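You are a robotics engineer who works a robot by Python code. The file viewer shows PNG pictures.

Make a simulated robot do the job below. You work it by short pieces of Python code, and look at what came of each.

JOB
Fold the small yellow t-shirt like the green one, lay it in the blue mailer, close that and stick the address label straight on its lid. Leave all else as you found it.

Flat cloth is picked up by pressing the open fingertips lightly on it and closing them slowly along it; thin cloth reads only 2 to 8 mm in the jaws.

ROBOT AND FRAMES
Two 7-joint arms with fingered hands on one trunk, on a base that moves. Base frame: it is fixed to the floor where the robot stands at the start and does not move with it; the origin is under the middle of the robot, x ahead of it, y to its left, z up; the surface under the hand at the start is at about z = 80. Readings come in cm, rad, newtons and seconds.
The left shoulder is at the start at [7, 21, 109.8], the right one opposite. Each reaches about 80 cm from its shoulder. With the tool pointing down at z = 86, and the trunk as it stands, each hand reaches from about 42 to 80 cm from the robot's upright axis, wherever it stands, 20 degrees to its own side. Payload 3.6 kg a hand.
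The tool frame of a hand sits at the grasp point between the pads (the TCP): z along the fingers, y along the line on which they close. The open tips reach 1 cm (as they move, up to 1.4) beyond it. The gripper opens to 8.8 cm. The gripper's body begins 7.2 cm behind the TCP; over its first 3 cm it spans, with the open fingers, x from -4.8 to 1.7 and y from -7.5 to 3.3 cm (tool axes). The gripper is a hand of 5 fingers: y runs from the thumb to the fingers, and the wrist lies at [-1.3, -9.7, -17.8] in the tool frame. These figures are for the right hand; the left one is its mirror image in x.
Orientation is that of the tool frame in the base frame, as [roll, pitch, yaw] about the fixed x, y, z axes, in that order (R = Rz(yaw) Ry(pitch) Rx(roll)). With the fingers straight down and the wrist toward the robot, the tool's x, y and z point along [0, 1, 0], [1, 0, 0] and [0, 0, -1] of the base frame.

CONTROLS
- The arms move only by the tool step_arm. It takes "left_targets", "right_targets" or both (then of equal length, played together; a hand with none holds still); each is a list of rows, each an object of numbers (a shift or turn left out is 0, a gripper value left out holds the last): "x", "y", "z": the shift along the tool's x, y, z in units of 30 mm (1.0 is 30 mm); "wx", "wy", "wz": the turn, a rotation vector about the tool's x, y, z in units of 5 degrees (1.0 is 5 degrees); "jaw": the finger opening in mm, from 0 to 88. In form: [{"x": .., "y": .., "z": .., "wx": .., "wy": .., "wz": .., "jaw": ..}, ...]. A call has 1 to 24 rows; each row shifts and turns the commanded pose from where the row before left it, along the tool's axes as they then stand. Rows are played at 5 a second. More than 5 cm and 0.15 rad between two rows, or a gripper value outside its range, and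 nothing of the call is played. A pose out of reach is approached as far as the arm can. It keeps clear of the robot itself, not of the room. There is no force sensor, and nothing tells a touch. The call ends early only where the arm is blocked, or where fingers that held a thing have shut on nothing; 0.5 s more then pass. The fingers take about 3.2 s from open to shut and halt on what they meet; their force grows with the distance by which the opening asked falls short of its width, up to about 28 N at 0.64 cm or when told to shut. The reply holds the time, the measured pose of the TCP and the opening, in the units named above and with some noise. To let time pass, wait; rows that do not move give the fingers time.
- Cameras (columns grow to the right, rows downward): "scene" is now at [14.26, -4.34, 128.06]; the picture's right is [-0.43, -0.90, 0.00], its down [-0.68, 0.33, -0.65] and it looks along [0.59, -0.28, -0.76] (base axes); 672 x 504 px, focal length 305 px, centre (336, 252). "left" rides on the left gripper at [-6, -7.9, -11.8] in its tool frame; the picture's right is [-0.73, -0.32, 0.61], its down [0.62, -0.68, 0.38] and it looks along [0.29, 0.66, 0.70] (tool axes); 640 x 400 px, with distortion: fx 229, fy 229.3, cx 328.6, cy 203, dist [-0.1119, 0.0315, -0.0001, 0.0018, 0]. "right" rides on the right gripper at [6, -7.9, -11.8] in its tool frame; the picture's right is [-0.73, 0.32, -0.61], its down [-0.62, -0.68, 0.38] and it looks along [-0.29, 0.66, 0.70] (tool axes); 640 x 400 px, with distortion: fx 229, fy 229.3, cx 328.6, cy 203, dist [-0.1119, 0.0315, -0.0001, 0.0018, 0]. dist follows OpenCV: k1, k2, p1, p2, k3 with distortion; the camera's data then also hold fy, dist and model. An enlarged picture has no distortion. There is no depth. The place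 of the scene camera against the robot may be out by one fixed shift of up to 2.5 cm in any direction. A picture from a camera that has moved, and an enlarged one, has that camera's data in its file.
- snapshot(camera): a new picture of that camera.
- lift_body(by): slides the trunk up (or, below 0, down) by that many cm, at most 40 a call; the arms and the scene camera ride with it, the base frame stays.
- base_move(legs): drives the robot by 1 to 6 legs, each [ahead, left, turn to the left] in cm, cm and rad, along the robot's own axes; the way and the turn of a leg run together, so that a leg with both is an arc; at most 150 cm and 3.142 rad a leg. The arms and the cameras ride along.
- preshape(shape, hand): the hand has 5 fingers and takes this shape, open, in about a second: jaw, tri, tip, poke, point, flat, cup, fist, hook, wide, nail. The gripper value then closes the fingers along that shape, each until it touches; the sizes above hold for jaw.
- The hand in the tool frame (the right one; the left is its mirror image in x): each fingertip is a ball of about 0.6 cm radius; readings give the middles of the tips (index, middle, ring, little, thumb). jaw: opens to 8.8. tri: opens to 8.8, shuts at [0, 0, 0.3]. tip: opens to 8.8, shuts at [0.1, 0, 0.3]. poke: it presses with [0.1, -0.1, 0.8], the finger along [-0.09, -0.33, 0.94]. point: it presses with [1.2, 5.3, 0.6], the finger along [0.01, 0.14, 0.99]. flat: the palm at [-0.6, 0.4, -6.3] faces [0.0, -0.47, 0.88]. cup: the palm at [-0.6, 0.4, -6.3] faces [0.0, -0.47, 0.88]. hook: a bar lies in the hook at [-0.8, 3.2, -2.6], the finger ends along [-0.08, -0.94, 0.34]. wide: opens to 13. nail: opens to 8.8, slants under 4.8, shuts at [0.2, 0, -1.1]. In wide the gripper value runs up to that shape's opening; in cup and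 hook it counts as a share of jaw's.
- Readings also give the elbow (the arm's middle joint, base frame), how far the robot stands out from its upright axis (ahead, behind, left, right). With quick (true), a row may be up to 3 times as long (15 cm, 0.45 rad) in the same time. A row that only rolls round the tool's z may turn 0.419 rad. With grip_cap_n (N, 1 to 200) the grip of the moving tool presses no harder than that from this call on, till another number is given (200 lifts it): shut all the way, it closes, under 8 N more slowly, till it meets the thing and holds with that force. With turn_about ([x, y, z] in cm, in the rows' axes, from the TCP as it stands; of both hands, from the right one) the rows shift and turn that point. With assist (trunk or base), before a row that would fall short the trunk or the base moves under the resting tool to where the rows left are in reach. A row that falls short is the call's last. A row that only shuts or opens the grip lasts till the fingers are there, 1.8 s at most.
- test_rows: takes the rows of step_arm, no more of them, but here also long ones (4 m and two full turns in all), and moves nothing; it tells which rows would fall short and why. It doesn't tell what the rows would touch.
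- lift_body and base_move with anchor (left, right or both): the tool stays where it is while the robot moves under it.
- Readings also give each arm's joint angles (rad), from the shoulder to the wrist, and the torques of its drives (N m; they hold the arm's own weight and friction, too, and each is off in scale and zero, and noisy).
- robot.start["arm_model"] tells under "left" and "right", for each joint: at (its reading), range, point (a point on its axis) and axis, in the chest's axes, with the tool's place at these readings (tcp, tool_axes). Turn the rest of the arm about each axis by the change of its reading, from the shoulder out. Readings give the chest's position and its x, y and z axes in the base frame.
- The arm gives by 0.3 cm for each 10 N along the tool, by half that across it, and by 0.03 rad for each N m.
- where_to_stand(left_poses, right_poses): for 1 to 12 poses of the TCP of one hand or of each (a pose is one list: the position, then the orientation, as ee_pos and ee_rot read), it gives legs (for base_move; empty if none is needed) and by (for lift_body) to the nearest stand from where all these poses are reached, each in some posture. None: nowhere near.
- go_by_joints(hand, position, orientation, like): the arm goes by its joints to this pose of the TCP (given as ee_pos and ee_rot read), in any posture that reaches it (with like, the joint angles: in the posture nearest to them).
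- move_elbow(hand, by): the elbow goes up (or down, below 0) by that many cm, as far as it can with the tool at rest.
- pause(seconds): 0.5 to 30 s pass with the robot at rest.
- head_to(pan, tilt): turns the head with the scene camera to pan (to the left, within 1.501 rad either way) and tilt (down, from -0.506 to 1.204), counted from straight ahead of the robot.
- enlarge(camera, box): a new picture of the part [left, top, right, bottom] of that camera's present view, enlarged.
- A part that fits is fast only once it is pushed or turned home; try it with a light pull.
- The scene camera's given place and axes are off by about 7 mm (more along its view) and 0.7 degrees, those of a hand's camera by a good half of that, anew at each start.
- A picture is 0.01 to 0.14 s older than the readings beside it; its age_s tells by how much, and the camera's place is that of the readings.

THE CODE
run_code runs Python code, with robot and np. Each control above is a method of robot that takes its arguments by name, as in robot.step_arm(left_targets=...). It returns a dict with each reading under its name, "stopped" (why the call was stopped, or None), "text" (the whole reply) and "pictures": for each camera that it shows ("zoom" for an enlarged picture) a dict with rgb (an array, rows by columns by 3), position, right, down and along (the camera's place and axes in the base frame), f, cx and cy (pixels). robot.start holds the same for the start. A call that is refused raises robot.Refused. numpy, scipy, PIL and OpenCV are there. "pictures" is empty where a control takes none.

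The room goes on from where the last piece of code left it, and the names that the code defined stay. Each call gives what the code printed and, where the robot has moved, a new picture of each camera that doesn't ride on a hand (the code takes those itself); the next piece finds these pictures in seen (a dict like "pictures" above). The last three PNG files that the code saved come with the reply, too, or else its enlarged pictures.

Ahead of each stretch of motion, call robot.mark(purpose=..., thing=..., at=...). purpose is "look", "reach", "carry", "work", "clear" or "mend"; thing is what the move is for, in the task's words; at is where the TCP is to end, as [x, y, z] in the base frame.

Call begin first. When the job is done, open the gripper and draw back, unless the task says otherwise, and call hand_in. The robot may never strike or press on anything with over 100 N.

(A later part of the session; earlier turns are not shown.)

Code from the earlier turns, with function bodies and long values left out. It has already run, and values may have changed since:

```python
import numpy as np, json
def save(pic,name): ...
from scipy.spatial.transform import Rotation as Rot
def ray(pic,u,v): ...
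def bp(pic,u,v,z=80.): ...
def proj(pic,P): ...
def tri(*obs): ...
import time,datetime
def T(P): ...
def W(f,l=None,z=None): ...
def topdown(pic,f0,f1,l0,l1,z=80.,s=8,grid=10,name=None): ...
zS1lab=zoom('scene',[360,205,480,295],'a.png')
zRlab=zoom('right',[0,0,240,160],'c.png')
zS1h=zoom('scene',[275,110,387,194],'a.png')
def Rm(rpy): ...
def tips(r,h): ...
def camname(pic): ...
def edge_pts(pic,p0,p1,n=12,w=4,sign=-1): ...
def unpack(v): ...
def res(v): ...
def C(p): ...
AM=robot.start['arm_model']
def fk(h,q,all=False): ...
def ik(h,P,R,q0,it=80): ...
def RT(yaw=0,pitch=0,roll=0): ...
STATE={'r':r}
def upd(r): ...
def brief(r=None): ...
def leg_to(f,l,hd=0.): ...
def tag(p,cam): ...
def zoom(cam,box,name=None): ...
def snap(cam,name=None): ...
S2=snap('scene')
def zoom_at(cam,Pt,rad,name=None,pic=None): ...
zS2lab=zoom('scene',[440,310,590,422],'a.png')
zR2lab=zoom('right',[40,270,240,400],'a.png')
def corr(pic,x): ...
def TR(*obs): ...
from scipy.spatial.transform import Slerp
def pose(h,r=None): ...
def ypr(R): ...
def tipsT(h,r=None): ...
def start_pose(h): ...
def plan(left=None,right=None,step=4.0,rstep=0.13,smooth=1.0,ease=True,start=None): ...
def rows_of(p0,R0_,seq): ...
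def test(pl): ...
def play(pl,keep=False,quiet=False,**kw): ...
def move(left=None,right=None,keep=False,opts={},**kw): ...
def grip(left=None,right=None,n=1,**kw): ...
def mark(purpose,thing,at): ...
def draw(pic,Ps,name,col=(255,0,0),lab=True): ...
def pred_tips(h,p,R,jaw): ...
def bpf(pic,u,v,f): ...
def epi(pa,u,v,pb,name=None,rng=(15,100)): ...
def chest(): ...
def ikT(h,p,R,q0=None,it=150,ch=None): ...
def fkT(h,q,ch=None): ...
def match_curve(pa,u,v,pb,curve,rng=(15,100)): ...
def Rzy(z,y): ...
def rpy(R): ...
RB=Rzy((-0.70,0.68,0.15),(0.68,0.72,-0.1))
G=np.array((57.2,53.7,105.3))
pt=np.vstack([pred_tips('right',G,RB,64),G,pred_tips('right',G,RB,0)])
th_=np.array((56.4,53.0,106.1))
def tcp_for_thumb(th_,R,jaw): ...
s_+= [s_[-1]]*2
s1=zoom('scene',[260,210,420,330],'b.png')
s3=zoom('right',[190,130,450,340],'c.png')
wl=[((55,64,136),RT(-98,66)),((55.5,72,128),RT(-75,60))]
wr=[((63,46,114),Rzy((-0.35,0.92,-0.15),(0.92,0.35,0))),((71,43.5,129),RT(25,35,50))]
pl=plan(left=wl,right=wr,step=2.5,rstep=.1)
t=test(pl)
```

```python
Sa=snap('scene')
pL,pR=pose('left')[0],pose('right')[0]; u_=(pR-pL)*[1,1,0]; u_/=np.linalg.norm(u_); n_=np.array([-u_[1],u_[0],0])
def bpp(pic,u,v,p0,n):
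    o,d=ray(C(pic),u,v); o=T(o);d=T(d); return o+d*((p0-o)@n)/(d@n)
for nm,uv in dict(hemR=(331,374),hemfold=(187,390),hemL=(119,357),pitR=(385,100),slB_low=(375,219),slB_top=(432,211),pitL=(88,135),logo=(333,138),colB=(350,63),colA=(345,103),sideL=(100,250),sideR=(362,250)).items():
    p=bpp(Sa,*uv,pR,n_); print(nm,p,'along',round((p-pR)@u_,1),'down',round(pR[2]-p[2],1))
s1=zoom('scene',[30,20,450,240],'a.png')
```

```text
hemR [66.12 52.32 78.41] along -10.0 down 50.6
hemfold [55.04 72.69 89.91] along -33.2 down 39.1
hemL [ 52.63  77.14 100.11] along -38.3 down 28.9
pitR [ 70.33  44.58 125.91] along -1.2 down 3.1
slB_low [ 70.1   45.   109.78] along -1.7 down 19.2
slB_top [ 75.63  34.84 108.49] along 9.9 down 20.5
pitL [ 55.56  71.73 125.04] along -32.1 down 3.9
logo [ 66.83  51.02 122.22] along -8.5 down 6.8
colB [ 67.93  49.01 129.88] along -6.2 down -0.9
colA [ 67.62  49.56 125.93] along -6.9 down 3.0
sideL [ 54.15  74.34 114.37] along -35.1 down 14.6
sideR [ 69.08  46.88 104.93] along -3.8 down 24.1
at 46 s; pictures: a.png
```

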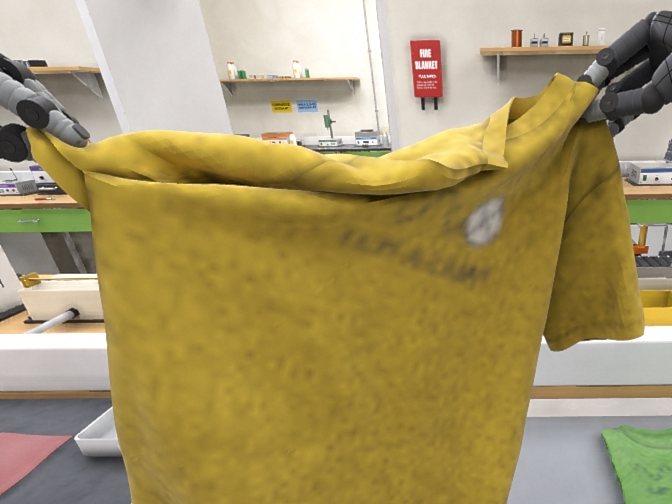

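```python
def _prep(h):
    m=AM[h]; a=np.array(m['axis']); a/=np.linalg.norm(a,axis=1)[:,None]
    K=np.array([[[0,-v[2],v[1]],[v[2],0,-v[0]],[-v[1],v[0],0]] for v in a])
    return a,np.array(m['point']),K,K@K,np.array(m['at']),np.array(m['tcp']),np.array(m['tool_axes']).T,np.array(m['range'])
PR={h:_prep(h) for h in AM}
def fkb(h,Q):
    a,p,K,K2,at,tcp,Rt,_=PR[h]; N=len(Q); R=np.tile(np.eye(3),(N,1,1)); t=np.zeros((N,3)); pp=[];ax=[]
    for i in range(7):
        pp.append(R@p[i]+t); ax.append(R@a[i]); d=Q[:,i]-at[i]
        Ri=np.eye(3)+np.sin(d)[:,None,None]*K[i]+(1-np.cos(d))[:,None,None]*K2[i]
        t=np.einsum('nij,nj->ni',R,p[i]-Ri@p[i])+t; R=R@Ri
    return R@tcp+t,R@Rt,np.stack(pp,1),np.stack(ax,1)
def ikb(h,P,R,Q,it=70,mg=.06):
    rg=PR[h][7]; lo=rg[:,0]+mg; hi=rg[:,1]-mg; lo=lo.copy(); hi=hi.copy(); hi[1]=1.5; lo[3]=.3; Q=np.clip(Q,lo,hi)
    for _ in range(it):
        p,Rt,pp,ax=fkb(h,Q); e=np.c_[P-p,20*Rot.from_matrix(R@Rt.transpose(0,2,1)).as_rotvec()]
        J=np.concatenate([np.cross(ax,p[:,None]-pp),20*ax],2).transpose(0,2,1); act=np.ones(Q.shape)
        for k in range(2):
            Ja=J*act[:,None,:]; dq=np.einsum('nji,nj->ni',Ja,np.linalg.solve(Ja@Ja.transpose(0,2,1)+3*np.eye(6),e[...,None])[...,0])
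            act=act*~(((Q>=hi-1e-6)&(dq>0))|((Q<=lo+1e-6)&(dq<0)))
        dq*=np.minimum(1,.35/np.maximum(1e-9,np.abs(dq).max(1)))[:,None]; Q=np.clip(Q+dq,lo,hi)
    return Q,np.linalg.norm(e,axis=1),pp[:,3]
SEEDS=np.array([[1.7,.55,-2.0,2.0,.75,-1.0,1.6],[1.5,.9,-1.8,1.3,1.8,-1.1,.5],[1.8,.4,-2.0,1.5,-.3,-.9,2.2]])
def reach(h,P,R):
    best=np.full(len(P),99.)
    for s in SEEDS:
        Q,e,E=ikb(h,P,R,np.tile(s,(len(P),1))); best=np.minimum(best,e)
    return best
xs=np.arange(26,90,2.); ys=np.array([-30,-20,-10,0,10,20,30,40.])
def rmap(R,z,h='left'):
    P=np.array([[x,y,z] for y in ys for x in xs]); e=reach(h,P,np.tile(R,(len(P),1,1))).reshape(len(ys),-1)
    return '  '.join(f"{int(y)}:"+(f"{int(xs[k<.3].min())}-{int(xs[k<.3].max())}" if (k<.3).any() else '--') for y,k in zip(ys,e))
for dz in(-8,0,8):
    print('trunk',dz)
    for a in[(30,0,0),(0,0,0),(-30,0,0),(-60,0,0),(-90,0,0),(-60,25,0),(-90,25,0),(-90,0,30),(0,25,0),(0,-25,0),(0,0,-30)]:
        print('  left',a,rmap(RT(*a),81-109.8-dz))
```

```text
trunk -8
  left (30, 0, 0) -30:--  -20:--  -10:34-62  0:26-70  10:38-74  20:42-74  30:42-74  40:46-74
  left (0, 0, 0) -30:--  -20:40-56  -10:26-68  0:32-72  10:40-74  20:42-76  30:42-74  40:48-72
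  left (-30, 0, 0) -30:--  -20:26-62  -10:26-68  0:36-72  10:40-74  20:40-74  30:44-72  40:48-68
  left (-60, 0, 0) -30:32-44  -20:26-60  -10:26-66  0:34-68  10:36-70  20:36-70  30:42-68  40:44-62
  left (-90, 0, 0) -30:26-42  -20:26-56  -10:26-60  0:28-64  10:32-64  20:30-64  30:36-60  40:40-52
  left (-60, 25, 0) -30:26-58  -20:26-66  -10:32-70  0:38-72  10:38-72  20:42-70  30:46-68  40:46-62
  left (-90, 25, 0) -30:26-52  -20:26-58  -10:26-62  0:30-64  10:30-64  20:34-60  30:38-52  40:--
  left (-90, 0, 30) -30:34-50  -20:26-64  -10:28-70  0:38-72  10:40-74  20:38-74  30:46-70  40:48-66
  left (0, 25, 0) -30:--  -20:54-62  -10:44-74  0:38-78  10:48-80  20:48-82  30:48-80  40:54-78
  left (0, -25, 0) -30:--  -20:26-48  -10:26-60  0:26-64  10:32-66  20:34-68  30:34-66  40:40-64
  left (0, 0, -30) -30:36-52  -20:26-66  -10:30-72  0:40-74  10:42-76  20:40-74  30:48-72  40:50-68
trunk 0
  left (30, 0, 0) -30:--  -20:--  -10:40-62  0:32-68  10:34-72  20:40-74  30:38-74  40:44-72
  left (0, 0, 0) -30:--  -20:42-54  -10:30-66  0:28-72  10:38-74  20:40-74  30:40-74  40:46-72
  left (-30, 0, 0) -30:--  -20:28-60  -10:26-68  0:32-70  10:38-72  20:38-72  30:42-70  40:46-68
  left (-60, 0, 0) -30:30-42  -20:26-58  -10:26-64  0:30-68  10:34-68  20:32-68  30:40-66  40:42-62
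  left (-90, 0, 0) -30:26-40  -20:26-54  -10:26-60  0:26-62  10:30-64  20:28-64  30:34-60  40:38-54
  left (-60, 25, 0) -30:26-56  -20:26-64  -10:26-68  0:32-70  10:34-70  20:36-70  30:42-66  40:40-60
  left (-90, 25, 0) -30:26-50  -20:26-56  -10:26-60  0:26-62  10:26-62  20:30-60  30:34-52  40:34-36
  left (-90, 0, 30) -30:30-48  -20:26-64  -10:26-68  0:34-72  10:38-72  20:36-72  30:44-70  40:46-66
  left (0, 25, 0) -30:--  -20:54-60  -10:48-72  0:50-76  10:40-80  20:44-80  30:42-80  40:50-76
  left (0, -25, 0) -30:--  -20:28-46  -10:26-58  0:26-64  10:30-66  20:32-66  30:32-66  40:38-64
  left (0, 0, -30) -30:34-50  -20:28-64  -10:30-70  0:36-74  10:38-74  20:36-74  30:44-72  40:48-66
trunk 8
  left (30, 0, 0) -30:--  -20:--  -10:42-58  0:34-66  10:38-70  20:40-72  30:32-72  40:38-70
  left (0, 0, 0) -30:--  -20:42-52  -10:32-64  0:28-70  10:36-72  20:34-72  30:34-72  40:42-70
  left (-30, 0, 0) -30:--  -20:28-58  -10:26-64  0:26-68  10:32-70  20:32-70  30:36-68  40:42-66
  left (-60, 0, 0) -30:26-38  -20:26-56  -10:26-62  0:26-66  10:28-66  20:26-66  30:36-64  40:38-60
  left (-90, 0, 0) -30:26-36  -20:26-52  -10:26-58  0:26-60  10:26-62  20:26-62  30:30-58  40:34-54
  left (-60, 25, 0) -30:26-52  -20:26-62  -10:26-66  0:26-68  10:26-68  20:28-66  30:32-62  40:26-56
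  left (-90, 25, 0) -30:26-46  -20:26-54  -10:26-58  0:26-60  10:26-60  20:26-56  30:28-50  40:28-38
  left (-90, 0, 30) -30:26-44  -20:26-60  -10:26-66  0:26-70  10:30-70  20:28-70  30:38-68  40:42-62
  left (0, 25, 0) -30:--  -20:52-54  -10:26-68  0:26-74  10:26-76  20:30-76  30:26-76  40:44-74
  left (0, -25, 0) -30:--  -20:28-44  -10:26-56  0:26-62  10:26-64  20:28-66  30:28-64  40:36-62
  left (0, 0, -30) -30:30-46  -20:28-62  -10:26-68  0:26-70  10:30-72  20:26-70  30:38-68  40:42-64
at 46 s; pictures: none, as the robot has not moved
```

```python
RL=Rzy((0.15,-1,-0.1),(0.9,0.1,0.35))
wl=[((55,72,119),Rzy((0.2,-1,-0.3),(0.55,0,0.8))),((57,68,108),RL)]
wr=[((67,46,131),RT(18,38,48)),((62,48,133),RT(10,40,45))]
pl=plan(left=wl,right=wr,step=2.5,rstep=.1)
print([round(float(np.linalg.norm(a[0]-b[0])),1) for a,b in zip(pl['left'][1],pl['right'][1])])
t=test(pl)
if 'every row is in reach' in t['text']:
    mark('work','yellow t-shirt, ease the sleeve down to regrip at the shoulder',(57,68,108))
    play(pl); brief(); print(STATE['r']['right_fingertips'])
    La=snap('left','b.png')
```

```text
[32.1, 31.7, 31.3, 31.1, 31.0, 31.0, 31.0, 30.7, 30.6, 30.7, 30.9, 31.4, 32.0, 32.4]
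every row is in reach
left fingertips at the last pose, as now bent (base frame): [[81.2, 36.3, 109.0], [80.5, 37.1, 107.1], [81.3, 37.2, 105.9], [82.1, 38.1, 104.8], [80.5, 37.0, 108.4]]
right fingertips at the last pose, as now bent (base frame): [[77.3, 17.6, 133.6], [77.7, 16.4, 132.9], [77.2, 15.2, 131.8], [77.0, 13.6, 131.7], [76.6, 16.8, 133.2]]
 left err=[-0.05 -0.09  0.01] ang=0.2
 right err=[-0.03  0.01 -0.07] ang=0.3
t=49.5 stopped=None
 left: T=[ 56.95  67.91 108.01] grip=0.0 q=[ 2.25  1.54 -2.42  2.28  1.19  0.29  1.5 ] elbow=[ 22.21 101.73 109.7 ]
 right: T=[ 61.97  48.01 132.93] grip=0.07 q=[ 1.89  0.76 -1.07  1.87  1.28 -0.81  1.21] elbow=[ 41.21   9.88 118.5 ]
 base f,l=[11.45 50.12] head-TH=-0.001 chest z=109.59 headpt=[0.0, 0.55]
[[0.59, 0.82, 0.37], [-0.92, 0.88, 0.47], [-2.32, 0.05, 0.06], [-3.63, 0.21, -1.0], [-0.12, 0.27, -0.22]]
at 50 s; pictures: scene, b.png
```

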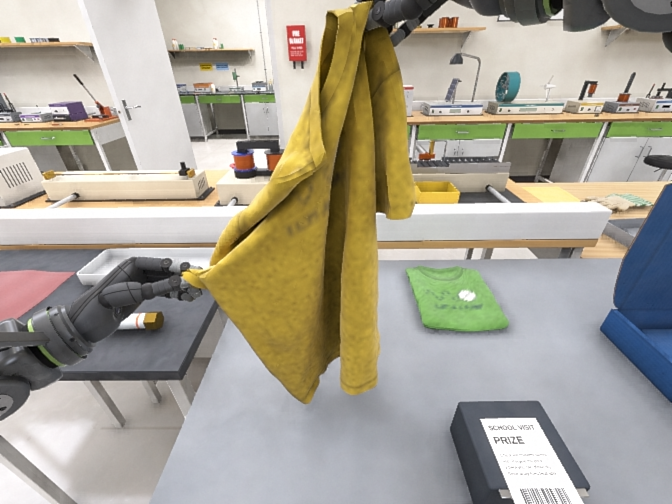

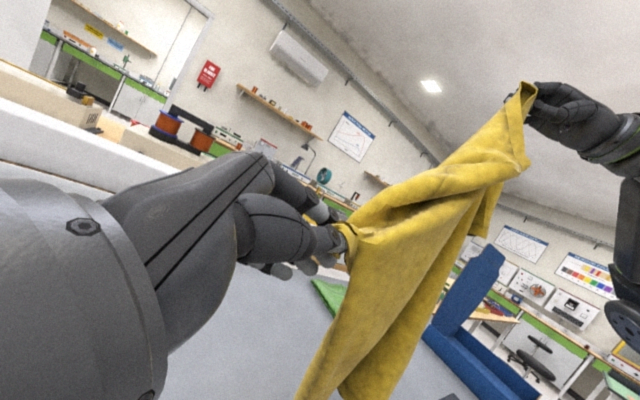

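```python
mark('reach','yellow t-shirt, first shoulder',(55,68,116))
p0,R0_=pose('left')
pl=plan(left=[((56.5,66.5,106.5),RL,30),((56,69,108),RL,50),((55,69,115),RL,62)],step=[.4,.9,1.8])
t=test(pl); play(pl); brief(); print(STATE['r']['right_fingertips'])
time.sleep(2)
Sa=snap('scene','a.png'); La=snap('left','b.png')
```

```text
every row is in reach
left fingertips at the last pose, as now bent (base frame): [[79.8, 38.1, 115.9], [79.2, 38.9, 114.0], [80.0, 39.0, 112.8], [80.8, 39.9, 111.8], [79.2, 38.8, 115.3]]
 left err=[0.03 0.04 0.01] ang=0.3
t=53.2 stopped=None
 left: T=[ 55.03  69.04 115.01] grip=6.23 q=[ 2.    1.64 -1.89  2.33  0.41  0.13  2.44] elbow=[ 19.48 101.89 109.2 ]
 right: T=[ 61.98  48.03 132.93] grip=0.07 q=[ 1.89  0.76 -1.07  1.87  1.27 -0.81  1.21] elbow=[ 41.21   9.88 118.5 ]
 base f,l=[11.45 50.12] head-TH=-0.001 chest z=109.76 headpt=[0.0, 0.55]
[[0.59, 0.82, 0.37], [-0.92, 0.88, 0.47], [-2.32, 0.05, 0.06], [-3.63, 0.21, -1.0], [-0.12, 0.27, -0.22]]
at 55 s; pictures: scene, a.png, b.png
```

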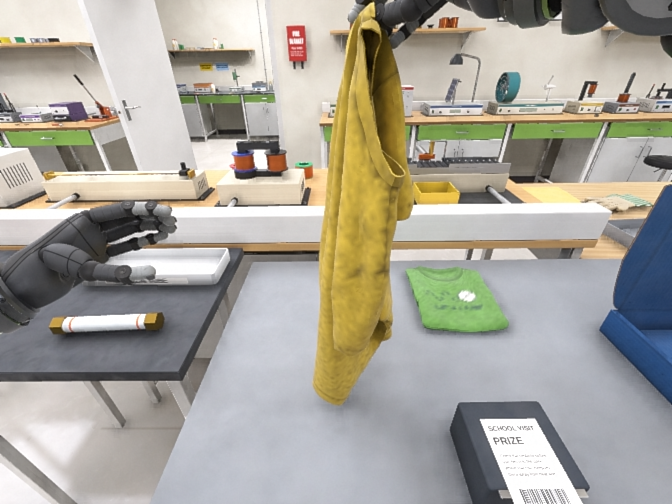

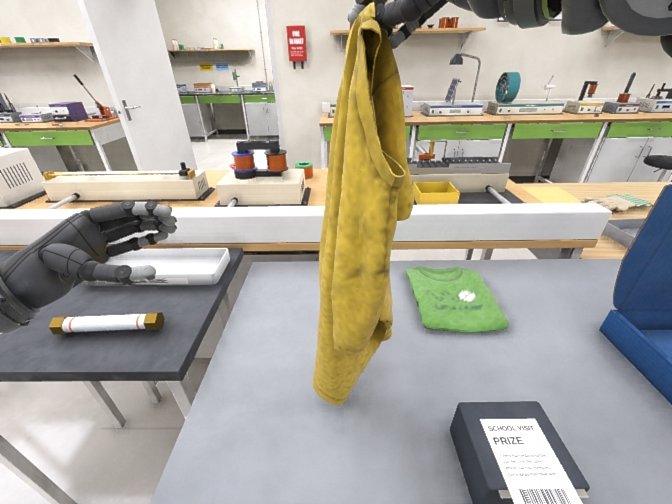

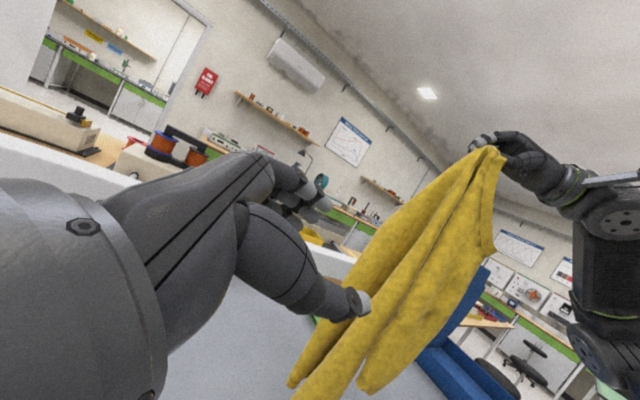

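```python
Sa=snap('scene'); La=snap('left')
s1=zoom('scene',[260,90,480,255],'a.png'); s2=zoom('scene',[260,215,480,380],'b.png'); s3=zoom('left',[300,170,600,400],'c.png')
```

```text
at 55 s; pictures: a.png, b.png, c.png
```

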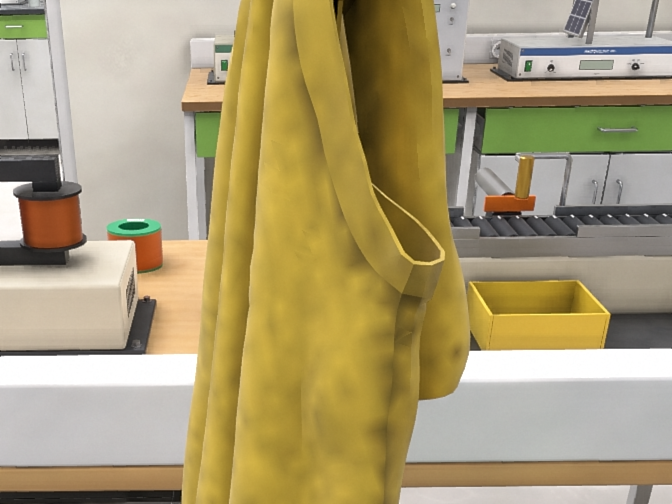

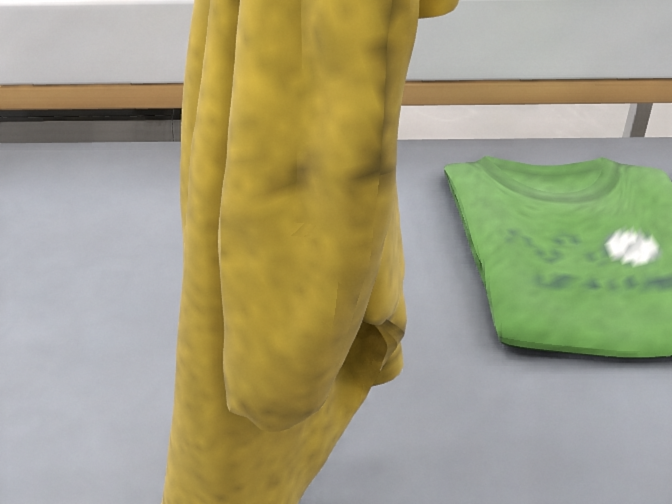

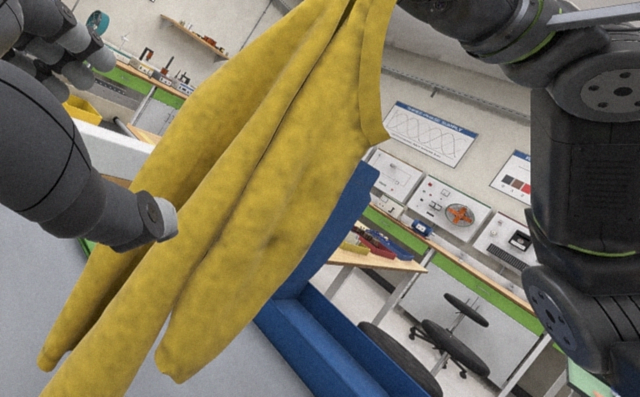

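```python
print('collarA',TR((s1,430,264),(s3,389,138)),'base',TR((s1,420,296),(s3,369,147)))
edge=[(369,147),(350,180),(325,225),(300,265),(270,300),(240,335),(205,368),(182,383)]
for uv in[(412,330),(405,400),(395,470)]: print(uv,match_curve(s1,*uv,s3,edge))
for uv in[(390,100),(384,175),(370,250),(340,370),(280,430)]: print(uv,match_curve(s2,*uv,s3,edge))
print('dark spot',TR((s2,298,175),(s3,272,240)))
band=[(388,5),(381,50),(380,100),(389,138)]
for uv in[(345,100),(362,170),(385,225)]: print('band',uv,match_curve(s1,*uv,s3,band))
band2=[(367,5),(359,50),(359,110),(369,147)]
for uv in[(312,100),(330,170),(360,250)]: print('band base',uv,match_curve(s1,*uv,s3,band2))
fold=[(345,25),(300,110),(255,175),(215,235),(180,295),(160,350)]
for uv in[(262,130),(245,330),(232,490)]: print('fold',uv,match_curve(s1,*uv,s3,fold))
```

```text
collarA (array([ 54.78,  44.79, 121.47]), [0.01, 0.01]) base (array([ 55.53,  44.84, 120.18]), [0.06, 0.06])
(412, 330) (array([ 55.33,  45.04, 119.23]), array([363.15, 157.15]), np.float64(0.8))
(405, 400) (array([ 55.23,  45.08, 116.89]), array([348.72, 182.31]), np.float64(0.7))
(395, 470) (array([ 54.94,  45.25, 114.47]), array([333.33, 210.  ]), np.float64(0.2))
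(390, 100) (array([ 54.88,  45.39, 114.05]), array([330.77, 214.62]), np.float64(0.4))
(384, 175) (array([ 54.67,  45.41, 111.13]), array([311.54, 246.54]), np.float64(0.4))
(370, 250) (array([ 54.63,  45.69, 107.77]), array([286.92, 280.26]), np.float64(0.8))
(340, 370) (array([ 55.03,  46.45, 101.08]), array([231.92, 342.62]), np.float64(0.7))
(280, 430) (array([55.44, 48.84, 96.92]), array([184.36, 381.46]), np.float64(0.3))
dark spot (array([ 56.13,  48.31, 110.1 ]), [0.0, 0.0])
band (345, 100) (array([ 56.97,  47.25, 125.6 ]), array([380.59,  70.51]), np.float64(0.7))
band (362, 170) (array([ 56.14,  46.75, 123.84]), array([380.08,  96.15]), np.float64(0.3))
band (385, 225) (array([ 55.26,  46.11, 122.49]), array([384.62, 119.49]), np.float64(0.5))
band base (312, 100) (array([ 58.16,  48.12, 125.42]), array([359.  ,  62.31]), np.float64(0.2))
band base (330, 170) (array([ 57.33,  47.57, 123.58]), array([359.  ,  88.46]), np.float64(0.5))
band base (360, 250) (array([ 56.23,  46.67, 121.47]), array([362.33, 122.33]), np.float64(0.7))
fold (262, 130) (array([ 59.62,  49.59, 124.32]), array([326.54,  59.87]), np.float64(0.7))
fold (245, 330) (array([ 58.91,  50.19, 117.85]), array([285.  , 131.67]), np.float64(0.6))
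fold (232, 490) (array([ 58.8 ,  50.74, 111.36]), array([238.59, 199.62]), np.float64(0.7))
at 55 s; pictures: none, as the robot has not moved
```

```python
c,Rc=chest()
def ikq(h,p,R,q0=None,ch=None):
    c,Rc=ch or chest(); q0=np.array(STATE['r'][h+'_joint angles']) if q0 is None else q0
    S=np.vstack([q0,SEEDS]); N=len(S)
    Q,e,E=ikb(h,np.tile(Rc.T@(np.array(p,float)-c),(N,1)),np.tile(Rc.T@R,(N,1,1)),S,it=100); i=0 if e[0]<.2 else e.argmin()
    return Q[i],round(float(e[i]),2),c+Rc@E[i]
off=np.array([55.2,45.1])-np.array([62,48])
for yr in(-45,-60,-75):
  for pr in[(68,48,134),(72,52,134),(66,42,134)]:
    q,e,E=ikq('right',pr,RT(yr,40,45))
    a=np.radians(yr-10); o=np.array([[np.cos(a),-np.sin(a)],[np.sin(a),np.cos(a)]])@off
    fin=np.r_[np.array(pr[:2])+o,117.2]; hd=np.radians(yr+43-15)
    RLg=Rzy((np.cos(hd),np.sin(hd),-.25),(-np.sin(hd),np.cos(hd),0))
    q2,e2,E2=ikq('left',fin,RLg)
    print(yr,pr,'R',q,e,'| fin',fin,'L',q2,e2,E2)
```

```text
-45 (68, 48, 134) R [ 2.62  0.29 -1.95  1.67  1.02 -1.34  2.17] 0.0 | fin [ 61.72  51.91 117.2 ] L [ 2.67  0.25 -2.07  1.91  1.43 -1.35  2.94] 9.29 [ 33.55  76.41 136.23]
-45 (72, 52, 134) R [ 2.46  0.16 -1.86  1.43  0.93 -1.35  2.09] 0.0 | fin [ 65.72  55.91 117.2 ] L [ 2.45  0.51 -1.98  2.    1.08 -1.35  2.94] 7.79 [ 37.46  84.   130.55]
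-45 (66, 42, 134) R [ 2.67  0.49 -1.96  1.85  1.   -1.34  2.14] 0.0 | fin [ 59.72  45.91 117.2 ] L [ 2.91 -0.25 -2.28  1.62  1.93 -1.21  2.94] 9.07 [ 27.29  61.46 137.69]
-60 (68, 48, 134) R [ 2.82 -0.01 -2.26  1.51  1.34 -1.34  2.29] 0.0 | fin [ 62.95  53.4  117.2 ] L [ 2.19  0.68 -1.73  2.2   0.8  -1.35  2.94] 5.32 [ 39.77  88.26 124.34]
-60 (72, 52, 134) R [ 2.66 -0.14 -2.22  1.22  1.3  -1.35  2.19] 0.0 | fin [ 66.95  57.4  117.2 ] L [ 2.09  0.74 -1.73  2.16  0.67 -1.35  2.94] 3.13 [ 40.12  89.85 121.65]
-60 (66, 42, 134) R [ 2.89  0.18 -2.27  1.72  1.27 -1.34  2.31] 0.0 | fin [ 60.95  47.4  117.2 ] L [ 2.29  0.47 -1.75  2.09  0.97 -1.35  2.94] 7.13 [ 40.47  82.7  128.23]
-75 (68, 48, 134) R [ 2.89 -0.29 -2.51  1.31  1.67 -1.35  2.25] 0.64 | fin [ 64.52  54.52 117.2 ] L [ 1.97  0.74 -1.59  2.26  0.58 -1.35  2.94] 0.19 [ 41.29  89.87 119.16]
-75 (72, 52, 134) R [ 2.72 -0.34 -2.48  1.06  1.6  -1.35  2.17] 1.89 | fin [ 68.52  58.52 117.2 ] L [ 1.91  0.84 -1.58  2.17  0.56 -1.2   2.83] 0.0 [ 39.89  92.24 117.24]
-75 (66, 42, 134) R [ 2.91 -0.11 -2.48  1.48  1.54 -1.35  2.29] 2.04 | fin [ 62.52  48.52 117.2 ] L [ 1.99  0.6  -1.58  2.21  0.64 -1.35  2.94] 2.26 [ 43.27  86.11 120.76]
at 55 s; pictures: none, as the robot has not moved
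```

```python
SEEDS=np.array([[1.7,.55,-2.0,2.0,.75,-1.0,1.6],[1.5,.9,-1.8,1.3,1.8,-1.1,.5],[1.8,.4,-2.0,1.5,-.3,-.9,2.2],[2.2,.8,-2.0,2.0,1.5,-.9,-.5],[1.2,.6,-1.2,2.0,1.,-.5,-1.]])
for yr in(10,-10,-30):
  for pr in[(70,58,134),(72,66,134),(76,60,132)]:
    q,e,E=ikq('right',pr,RT(yr,40,45))
    a=np.radians(yr-10); o=np.array([[np.cos(a),-np.sin(a)],[np.sin(a),np.cos(a)]])@off
    fin=np.r_[np.array(pr[:2])+o,pr[2]-16.7]
    print(yr,pr,'R',q,e,'| fin',fin)
    for dh,tl_ in((0,-.3),(-20,-.3),(-20,-.7)):
        hd=np.radians(yr+43+dh)
        RLg=Rzy((np.cos(hd),np.sin(hd),tl_),(np.sin(hd),-np.cos(hd),0))
        q2,e2,E2=ikq('left',fin,RLg)
        print('      L',dh,tl_,q2,e2,E2)
```

```text
10 (70, 58, 134) R [ 1.91  0.37 -1.16  1.42  1.18 -0.72  1.13] 0.0 | fin [ 63.2  55.1 117.3]
      L 0 -0.3 [ 2.68  0.08 -2.18  1.96  1.2  -1.33  0.69] 0.0 [ 33.88  71.19 136.56]
      L -20 -0.3 [ 2.53  0.4  -2.03  2.15  0.89 -1.22  0.52] 0.0 [ 36.44  80.83 133.01]
      L -20 -0.7 [ 2.43  0.5  -1.87  2.02  1.2  -1.15  0.34] 0.0 [ 37.62  83.55 130.68]
10 (72, 66, 134) R [ 1.94  0.12 -1.2   1.15  1.13 -0.67  1.13] 0.0 | fin [ 65.2  63.1 117.3]
      L 0 -0.3 [ 2.62  0.36 -2.22  2.07  1.01 -1.34  0.6 ] 0.0 [ 34.95  79.76 134.47]
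      L -20 -0.3 [ 2.1   0.77 -1.64  2.22  0.73 -1.35  0.11] 0.0 [ 39.41  90.61 121.68]
      L -20 -0.7 [ 2.51  0.72 -2.01  2.06  1.21 -1.01  0.19] 0.0 [ 34.3   89.37 129.12]
10 (76, 60, 132) R [ 1.87  0.23 -1.19  1.14  1.29 -0.61  0.91] 0.0 | fin [ 69.2  57.1 115.3]
      L 0 -0.3 [ 2.51  0.13 -2.23  1.83  1.04 -1.29  0.64] 0.0 [ 38.18  72.82 133.55]
      L -20 -0.3 [ 2.75  0.14 -2.5   2.02  0.78 -0.79  0.88] 0.0 [ 32.55  73.83 137.14]
      L -20 -0.7 [ 1.94  0.56 -1.46  1.88  0.95 -1.35  0.06] 0.0 [ 44.21  85.04 120.01]
-10 (70, 58, 134) R [ 2.    0.31 -1.25  1.53  0.77 -1.05  1.6 ] 0.0 | fin [ 62.62  57.6  117.3 ]
      L 0 -0.3 [ 2.55  0.49 -2.05  2.22  0.87 -1.21  0.5 ] 0.0 [ 35.43  83.35 132.57]
      L -20 -0.3 [ 1.74  0.79 -1.21  2.29 -2.37  1.23  2.94] 0.0 [ 41.7   91.05 114.69]
      L -20 -0.7 [ 2.56  0.73 -2.04  2.1   1.35 -0.71 -0.03] 0.0 [ 33.18  89.73 129.64]
-10 (72, 66, 134) R [ 2.02  0.05 -1.28  1.23  0.71 -0.99  1.6 ] 0.0 | fin [ 64.62  65.6  117.3 ]
      L 0 -0.3 [ 2.41  0.82 -1.98  2.26  0.78 -1.17  0.24] 0.0 [ 34.71  91.79 126.12]
      L -20 -0.3 [ 2.21  1.08 -1.77  2.26 -2.25  0.8   2.94] 0.0 [ 32.64  96.89 119.45]
      L -20 -0.7 [ 2.87  0.77 -2.51  2.07 -1.47  0.4   2.74] 0.0 [ 27.19  91.28 131.53]
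-10 (76, 60, 132) R [ 1.94  0.19 -1.27  1.28  0.72 -0.9   1.52] 0.0 | fin [ 68.62  59.6  115.3 ]
      L 0 -0.3 [ 2.27  0.59 -1.93  2.08  0.7  -1.21  0.32] 0.0 [ 40.06  86.   126.26]
      L -20 -0.3 [ 1.84  0.84 -1.47  2.13 -2.41  0.95  2.94] 0.0 [ 40.26  92.25 116.05]
      L -20 -0.7 [ 2.27  0.77 -1.88  1.94  1.3  -0.75 -0.23] 0.0 [ 37.43  90.66 124.53]
-30 (70, 58, 134) R [ 2.19  0.17 -1.46  1.47  0.71 -1.35  1.87] 0.0 | fin [ 62.93  60.15 117.3 ]
      L 0 -0.3 [ 1.83  0.9  -1.32  2.3  -2.32  1.12  2.94] 0.0 [ 38.96  93.53 115.94]
      L -20 -0.3 [ 2.58  0.98 -2.22  2.21 -2.05  0.27  2.81] 0.0 [ 30.3   95.4  124.87]
      L -20 -0.7 [ 2.59  0.88 -2.18  2.02 -1.06  0.47  2.12] 0.0 [ 31.11  93.45 127.07]
-30 (72, 66, 134) R [ 2.11 -0.13 -1.36  1.1   0.58 -1.32  1.78] 0.0 | fin [ 64.93  68.15 117.3 ]
      L 0 -0.3 [ 2.46  1.11 -2.06  2.24 -2.22  0.66  2.94] 0.0 [ 29.64  97.64 121.16]
      L -20 -0.3 [ 2.47  1.21 -2.13  2.1  -1.26  0.35  1.84] 0.0 [ 27.97  99.04 119.13]
      L -20 -0.7 [ 2.42  1.1  -2.    1.9  -0.98  0.69  1.83] 0.0 [ 30.32  97.29 121.28]
-30 (76, 60, 132) R [ 2.01  0.04 -1.35  1.22  0.53 -1.25  1.75] 0.0 | fin [ 68.93  62.15 115.3 ]
      L 0 -0.3 [ 1.94  0.92 -1.58  2.13 -2.38  0.85  2.94] 0.0 [ 38.06  93.96 117.17]
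      L -20 -0.3 [ 2.63  0.81 -2.51  2.01 -1.05 -0.05  1.81] 0.0 [ 31.74  92.17 128.16]
      L -20 -0.7 [ 2.39  0.86 -2.1   1.82 -0.96  0.49  1.87] 0.0 [ 34.59  92.93 124.71]
at 55 s; pictures: none, as the robot has not moved
```

```python
hd=np.radians(28); RLg=Rzy((np.cos(hd),np.sin(hd),-.5),(np.sin(hd),-np.cos(hd),0)); print(RLg,ypr(RLg))
Rmid=RT(-48,40,0)
Rm2=Slerp([0,1],Rot.from_matrix([Rmid,RLg]))(.6).as_matrix()
wl=[((56,70,118),Rmid,56),((58,63,120),Rm2,50)]
wr=[((72,56,133),RT(3,40,45)),((76,60,133),RT(0,40,45))]
fin=np.array((68.8,58.3,116.3))
t=test(plan(left=wl+[(fin-6*RLg[:,2],RLg),(fin+1.3*RLg[:,2],RLg)],right=wr+[wr[-1]]*2,step=2.5,rstep=.13))
if 'every row is in reach' in t['text']:
    mark('reach','yellow t-shirt, first shoulder',fin)
    move(left=wl,right=wr,step=2.5,rstep=.13); brief(); time.sleep(2.5)
    Sa=snap('scene'); La=snap('left','b.png')
```

```text
[[ 0.39  0.47  0.79]
 [ 0.21 -0.88  0.42]
 [ 0.89 -0.   -0.45]] [-62.    -0.    63.43]
left hand would fall short: row 17, 18, 19, 20, 21, 22, 23 (row 17: joint 2, 7 at its end (1 is at the shoulder); short by 1.9 cm and 0.122 rad; another posture of the arm reaches the last pose; with assist the robot looks for a place from which the rows are in reach)
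left fingertips at the last pose, as now bent (base frame): [[88.5, 19.8, 115.1], [89.0, 19.9, 116.4], [89.4, 19.9, 117.8], [89.0, 19.7, 119.5], [88.3, 27.3, 115.6]]
right fingertips at the last pose, as now bent (base frame): [[95.1, 22.3, 133.7], [95.4, 21.0, 133.0], [94.6, 19.9, 131.8], [94.2, 18.4, 131.8], [94.4, 21.6, 133.3]]
at 55 s; pictures: scene
```

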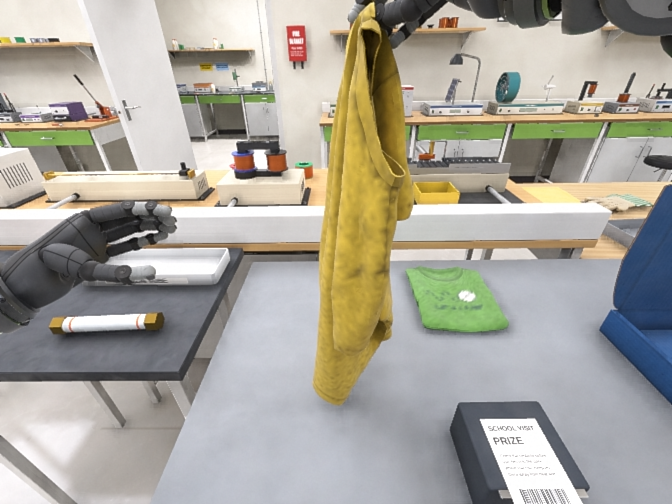

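```python
ql=np.array(STATE['r']['left_joint angles'])
pre=fin-7*RLg[:,2]+np.array([0,3,0])
qt,e,E=ikq('left',pre,RLg,q0=np.array([2.4,.6,-1.9,2.1,1.1,-1.1,.3])); print(qt,e,E)
for s in np.linspace(0,1,7):
    p,R,pp=fkT('left',ql+(qt-ql)*s); print(p,ypr(R))
way=[fkT('left',ql+(qt-ql)*s) for s in (.25,.5,.75)]
wl=[(way[0][0],way[0][1],60),(way[1][0],way[1][1],56),(way[2][0],way[2][1],52),(pre,RLg,50)]
wr=[((66,51.5,133),RT(7,40,45)),((70,55,133),RT(4,40,45)),((74,58.3,133),RT(1,40,45)),((76,60,133),RT(0,40,45))]
t=test(plan(left=wl+[(fin+1.3*RLg[:,2],RLg)],right=wr+[wr[-1]],step=2.5,rstep=.13))
```

```text
[ 2.47  0.64 -1.88  2.12  1.09 -1.1   0.22] 0.0 [ 35.71  87.38 129.68]
[ 54.74  69.05 115.14] [  6.49  21.27 -84.29]
[ 58.37  66.43 115.95] [  4.65  34.06 -67.32]
[ 61.25  63.92 116.46] [ -6.06  44.03 -42.9 ]
[ 63.25  61.77 116.82] [-26.41  46.76  -9.99]
[ 64.25  60.17 117.28] [-46.72  38.64  22.24]
[ 64.25  59.1  118.09] [-58.32  21.8   45.95]
[ 63.27  58.36 119.43] [-62.    -0.    63.43]
every row is in reach
left fingertips at the last pose, as now bent (base frame): [[88.5, 19.8, 115.1], [89.0, 19.8, 116.4], [89.4, 19.9, 117.8], [89.0, 19.6, 119.5], [88.3, 27.3, 115.6]]
right fingertips at the last pose, as now bent (base frame): [[95.1, 22.3, 133.7], [95.4, 21.0, 132.9], [94.6, 20.0, 131.8], [94.2, 18.4, 131.8], [94.4, 21.7, 133.3]]
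at 55 s; pictures: scene
```

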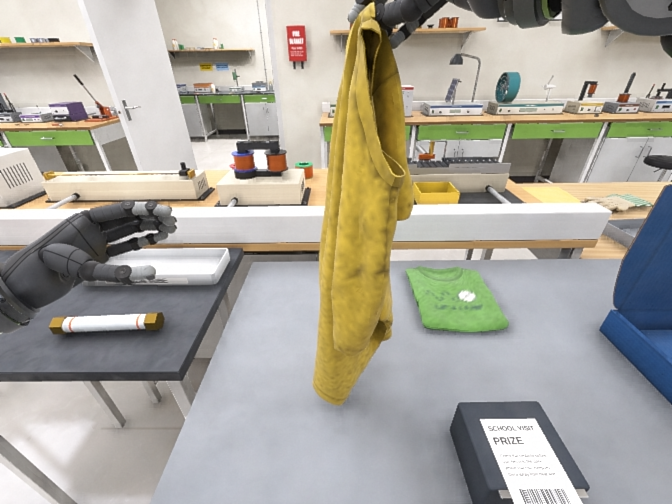

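```python
wl=[(way[0][0]+[-1,0,0],way[0][1],60),(way[1][0]+[-3,1,0],way[1][1],56),(way[2][0]+[-2.5,1,0],way[2][1],52),(pre+[-1.5,0,0],RLg,50)]
pl=plan(left=wl,right=wr,step=2.5,rstep=.135); t=test(pl)
if 'every row is in reach' in t['text']:
    mark('reach','yellow t-shirt, first shoulder',fin)
    play(pl); brief(); time.sleep(2.5)
    Sa=snap('scene'); La=snap('left','b.png')
```

```text
left hand would fall short: row 3 (row 3: joint 7 at its end (1 is at the shoulder); short by 1.4 cm and 0.14 rad; another posture of the arm reaches the last pose; with assist the robot looks for a place from which the rows are in reach)
left fingertips at the last pose, as now bent (base frame): [[81.0, 22.8, 118.8], [81.5, 22.9, 120.1], [81.9, 22.9, 121.5], [81.5, 22.7, 123.1], [80.8, 30.3, 119.3]]
right fingertips at the last pose, as now bent (base frame): [[95.1, 22.3, 133.7], [95.4, 21.0, 133.0], [94.6, 19.9, 131.8], [94.2, 18.3, 131.8], [94.4, 21.6, 133.3]]
at 55 s; pictures: scene
```

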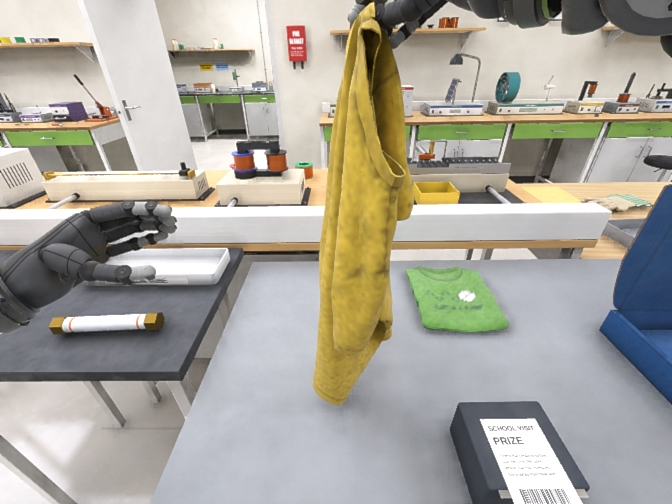

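```python
qt,e,E=ikq('left',pre+[-1.5,0,0],RLg,q0=qt)
def qs(s):
    q=ql+(qt-ql)*s; q[5]=ql[5]+(qt[5]-ql[5])*min(1,s**.55); q[1]=ql[1]+(qt[1]-ql[1])*s**1.4; return q
way=[fkT('left',qs(s)) for s in (.12,.3,.5,.75)]
for p,R,pp in way: print(p,ypr(R))
wl=[(way[0][0],way[0][1],60),(way[1][0],way[1][1],58),(way[2][0],way[2][1],55),(way[3][0],way[3][1],52),(pre+[-1.5,0,0],RLg,50)]
wr=[((65,50.5,133),RT(8,40,45)),((68.5,53.5,133),RT(5,40,45)),((72,56.5,133),RT(3,40,45)),((75,59,133),RT(1,40,45)),((76,60,133),RT(0,40,45))]
pl=plan(left=wl,right=wr,step=2.5,rstep=.135); print(len(pl['left'][1])); t=test(pl)
```

```text
[ 60.57  72.79 114.13] [ 21.13  26.11 -70.9 ]
[ 63.46  72.71 114.63] [ 16.37  37.22 -48.42]
[ 64.78  70.04 115.79] [ -6.95  43.49 -13.11]
[ 64.31  64.78 117.69] [-42.65  31.09  33.11]
22
every row is in reach
left fingertips at the last pose, as now bent (base frame): [[81.0, 22.8, 118.8], [81.5, 22.8, 120.1], [81.9, 22.9, 121.5], [81.5, 22.6, 123.2], [80.8, 30.3, 119.3]]
right fingertips at the last pose, as now bent (base frame): [[95.1, 22.3, 133.7], [95.4, 21.0, 132.9], [94.6, 19.9, 131.8], [94.2, 18.4, 131.8], [94.4, 21.6, 133.2]]
at 55 s; pictures: scene
```

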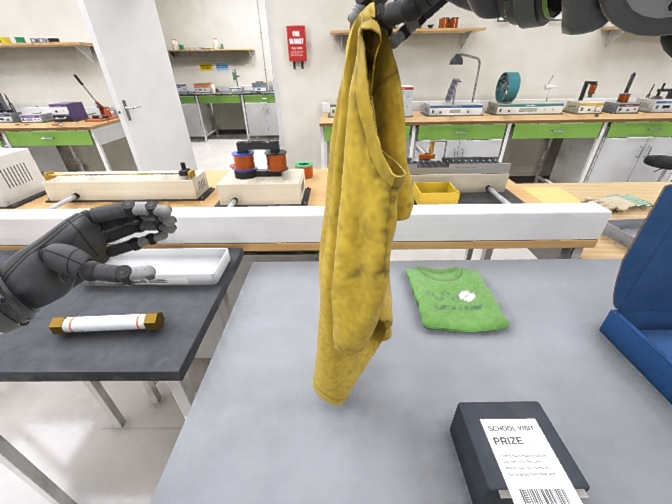

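```python
mark('reach','yellow t-shirt, first shoulder',fin)
play(pl); brief(); time.sleep(2.5)
Sa=snap('scene'); La=snap('left','b.png')
```

```text
left err=[-0.08  0.   -0.01] ang=0.2
 right err=[ 0.08 -0.02  0.02] ang=0.2
t=60.3 stopped=None
 left: T=[ 61.7   58.36 119.42] grip=5.06 q=[ 2.26  0.69 -1.6   2.17  1.05 -1.31  0.15] elbow=[ 38.44  88.37 125.8 ]
 right: T=[ 76.08  59.98 133.02] grip=0.07 q=[ 1.93  0.22 -1.22  1.21  0.96 -0.74  1.26] elbow=[ 47.08  25.13 121.3 ]
 base f,l=[11.45 50.12] head-TH=-0.001 chest z=109.63 headpt=[0.0, 0.55]
at 61 s; pictures: scene, b.png
```

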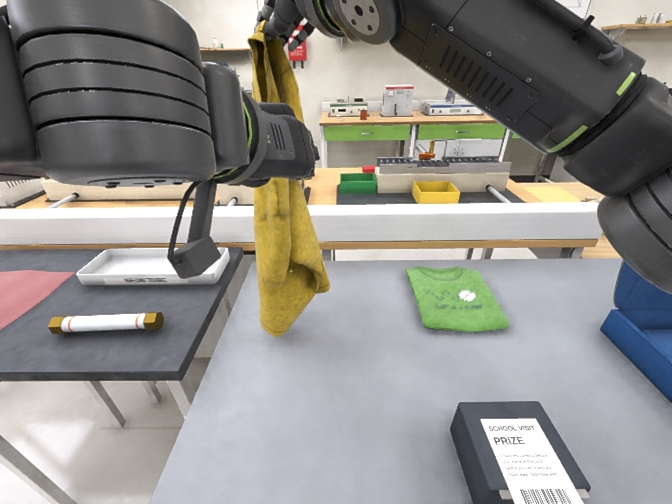

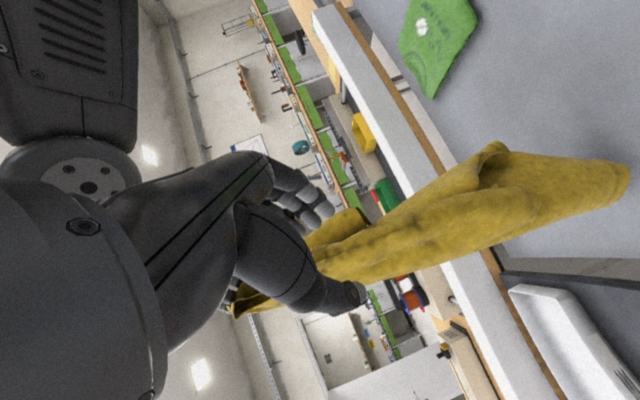

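```python
time.sleep(1.5)
Sa=snap('scene'); La=snap('left'); Ra=snap('right')
s3=zoom('left',[270,170,470,330]); s2=zoom('scene',[220,150,380,345])
Rz=Rot.from_euler('z',-10,degrees=True).as_matrix()
old=np.array([[54.78,44.79,121.47],[55.53,44.84,120.18],[55.23,45.08,116.89],[54.88,45.39,114.05],[54.67,45.41,111.13],[55.03,46.45,101.08],[55.44,48.84,96.92],[56.13,48.31,110.1]])
new=(old-[61.98,48.03,132.93])@Rz.T+pose('right')[0]; print(new)
draw(s3,new,'a.png'); draw(s2,new,'b.png'); draw(Ra,new,'c.png')
```

```text
[[ 68.43  58.04 121.56]
 [ 69.18  57.96 120.27]
 [ 68.92  58.25 116.98]
 [ 68.63  58.62 114.14]
 [ 68.43  58.67 111.22]
 [ 68.97  59.63 101.17]
 [ 69.78  61.92  97.01]
 [ 70.37  61.27 110.19]]
at 61 s; pictures: a.png, b.png, c.png
```

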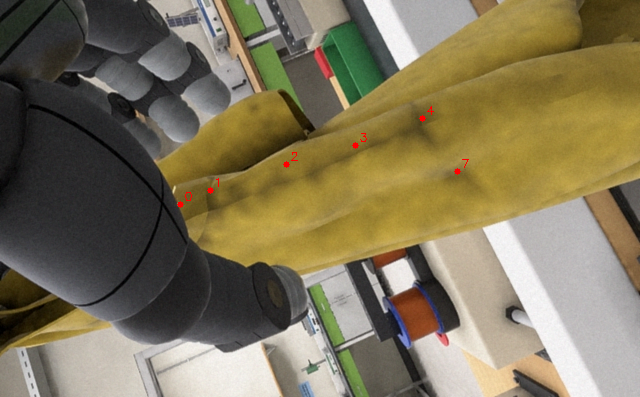

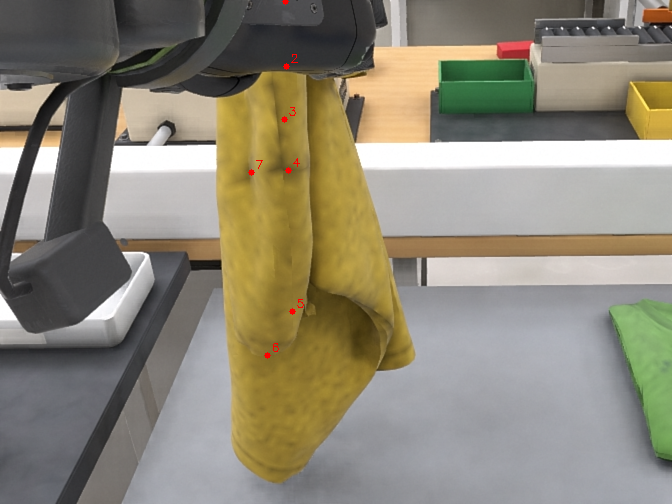

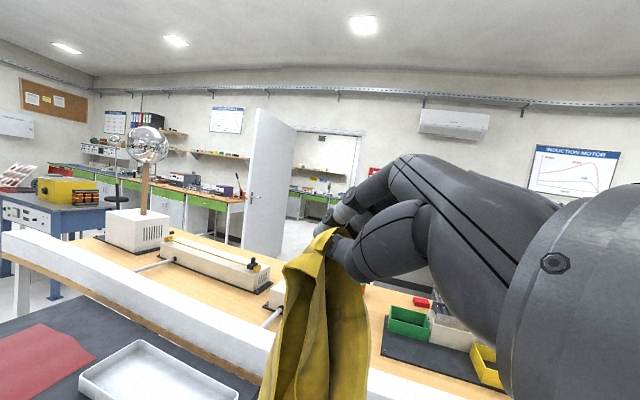

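```python
G=np.array((69.9,58.9,115.9))
pl=plan(left=[(G-3.5*RLg[:,2]+[0,-.2,0],RLg,48),(G,RLg,44)],step=[2,1.3]); t=test(pl)
play(pl)
s3=zoom('left',[270,170,470,330],'a.png')
r=grip(left=0); brief(); print(r['left_fingertips'])
s4=zoom('left',[270,170,470,330],'b.png')
```

```text
every row is in reach
left fingertips at the last pose, as now bent (base frame): [[88.5, 20.4, 115.4], [89.3, 20.4, 116.6], [89.5, 20.4, 118.0], [89.1, 20.2, 119.6], [88.5, 26.7, 115.8]]
 left err=[ 0.   -0.06  0.02] ang=0.1
grip 0.0 0.07 None
t=64.9 stopped=None
 left: T=[ 69.89  58.84 115.94] grip=0.0 q=[ 2.19  0.64 -1.77  1.97  0.92 -1.09  0.12] elbow=[ 40.38  87.29 124.3 ]
 right: T=[ 76.07  59.94 133.01] grip=0.07 q=[ 1.93  0.22 -1.22  1.21  0.97 -0.74  1.26] elbow=[ 46.95  25.18 121.2 ]
 base f,l=[11.45 50.12] head-TH=-0.001 chest z=109.53 headpt=[0.0, 0.55]
[[-0.55, 0.4, 0.36], [1.02, -0.07, 0.38], [2.29, -0.15, 0.11], [3.57, 0.1, -0.94], [0.02, -0.78, 0.31]]
at 65 s; pictures: scene, a.png, b.png
```

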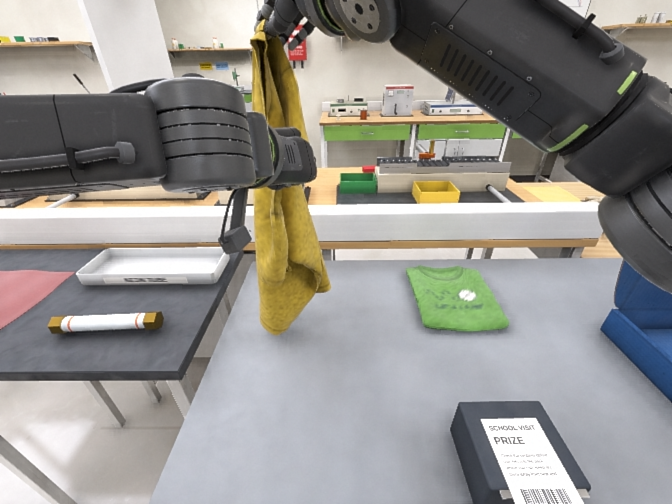

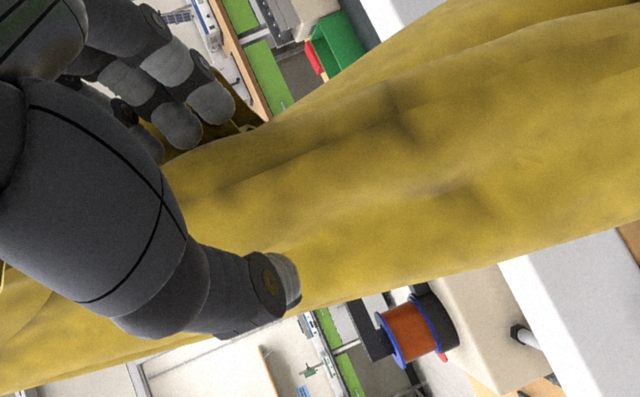

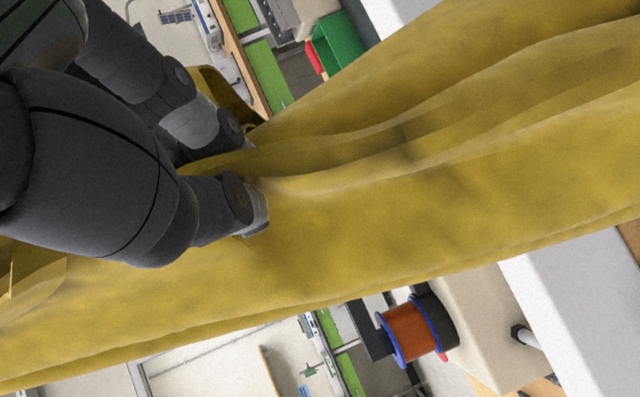

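```python
print('black table corner',TR((zS1h,138,197),(S2,187,294)),TR((zS1h,138,197),(Sa,183,374)))
print('disp top BL',TR((zS2lab,50,40),(zR2lab,232,32),(zS1lab,295,71)),'BR',TR((zS2lab,388,35),(zR2lab,569,193),(zS1lab,592,228)))
print('disp bottom',T(bp(C(zS2lab),7,148)),T(bp(C(zS2lab),92,442)),T(bp(C(zRlab),333,335)))
for dzc in(0,12):
  ch=(np.array([15.8,59,109.8+dzc]),np.eye(3)); print('trunk',dzc)
  for h,p,As in[('right',(79,78,121),[(70,30,-20),(60,40,-20),(80,30,-40),(90,20,-45)]),('right',(79,71,128),[(70,30,-20),(80,20,-40),(70,10,-30)]),('right',(79,34,83),[(80,0,-20),(80,-20,-20),(70,-30,-20),(90,-30,-30)]),
              ('left',(59,78,121),[(-90,0,0),(-90,0,30),(-80,20,20)]),('left',(59,71,128),[(-90,0,0),(-90,0,30),(-80,20,20)]),('left',(59,34,83),[(-90,0,0),(-90,-20,0),(-80,0,20),(-80,20,0)])]:
    print(h,p,[(a,ikq(h,p,RT(*a),ch=ch)[1]) for a in As])
```

```text
black table corner (array([61.62, 78.05, 85.25]), [0.04, 0.04]) (array([60.66, 76.79, 86.02]), [0.06, 0.06])
disp top BL (array([54.9 , 33.04, 87.24]), [0.01, 0.04, 0.04]) BR (array([55.14, 21.32, 87.22]), [0.06, 0.06, 0.02])
disp bottom [54.91 32.96 80.  ] [44.2  32.73 80.  ] [55.08 21.32 80.  ]
trunk 0
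right (79, 78, 121) [((70, 30, -20), 0.0), ((60, 40, -20), 0.0), ((80, 30, -40), 0.0), ((90, 20, -45), 0.0)]
right (79, 71, 128) [((70, 30, -20), 0.0), ((80, 20, -40), 0.0), ((70, 10, -30), 0.24)]
right (79, 34, 83) [((80, 0, -20), 0.0), ((80, -20, -20), 0.0), ((70, -30, -20), 0.0), ((90, -30, -30), 0.0)]
left (59, 78, 121) [((-90, 0, 0), 1.3), ((-90, 0, 30), 0.0), ((-80, 20, 20), 0.0)]
left (59, 71, 128) [((-90, 0, 0), 2.94), ((-90, 0, 30), 0.0), ((-80, 20, 20), 0.0)]
left (59, 34, 83) [((-90, 0, 0), 0.0), ((-90, -20, 0), 1.77), ((-80, 0, 20), 0.0), ((-80, 20, 0), 0.0)]
trunk 12
right (79, 78, 121) [((70, 30, -20), 0.0), ((60, 40, -20), 0.0), ((80, 30, -40), 0.0), ((90, 20, -45), 0.0)]
right (79, 71, 128) [((70, 30, -20), 0.0), ((80, 20, -40), 0.0), ((70, 10, -30), 0.0)]
right (79, 34, 83) [((80, 0, -20), 0.0), ((80, -20, -20), 0.0), ((70, -30, -20), 0.0), ((90, -30, -30), 0.0)]
left (59, 78, 121) [((-90, 0, 0), 0.0), ((-90, 0, 30), 0.0), ((-80, 20, 20), 0.0)]
left (59, 71, 128) [((-90, 0, 0), 0.0), ((-90, 0, 30), 0.0), ((-80, 20, 20), 0.0)]
left (59, 34, 83) [((-90, 0, 0), 0.0), ((-90, -20, 0), 3.85), ((-80, 0, 20), 0.0), ((-80, 20, 0), 0.0)]
at 65 s; pictures: none, as the robot has not moved
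```

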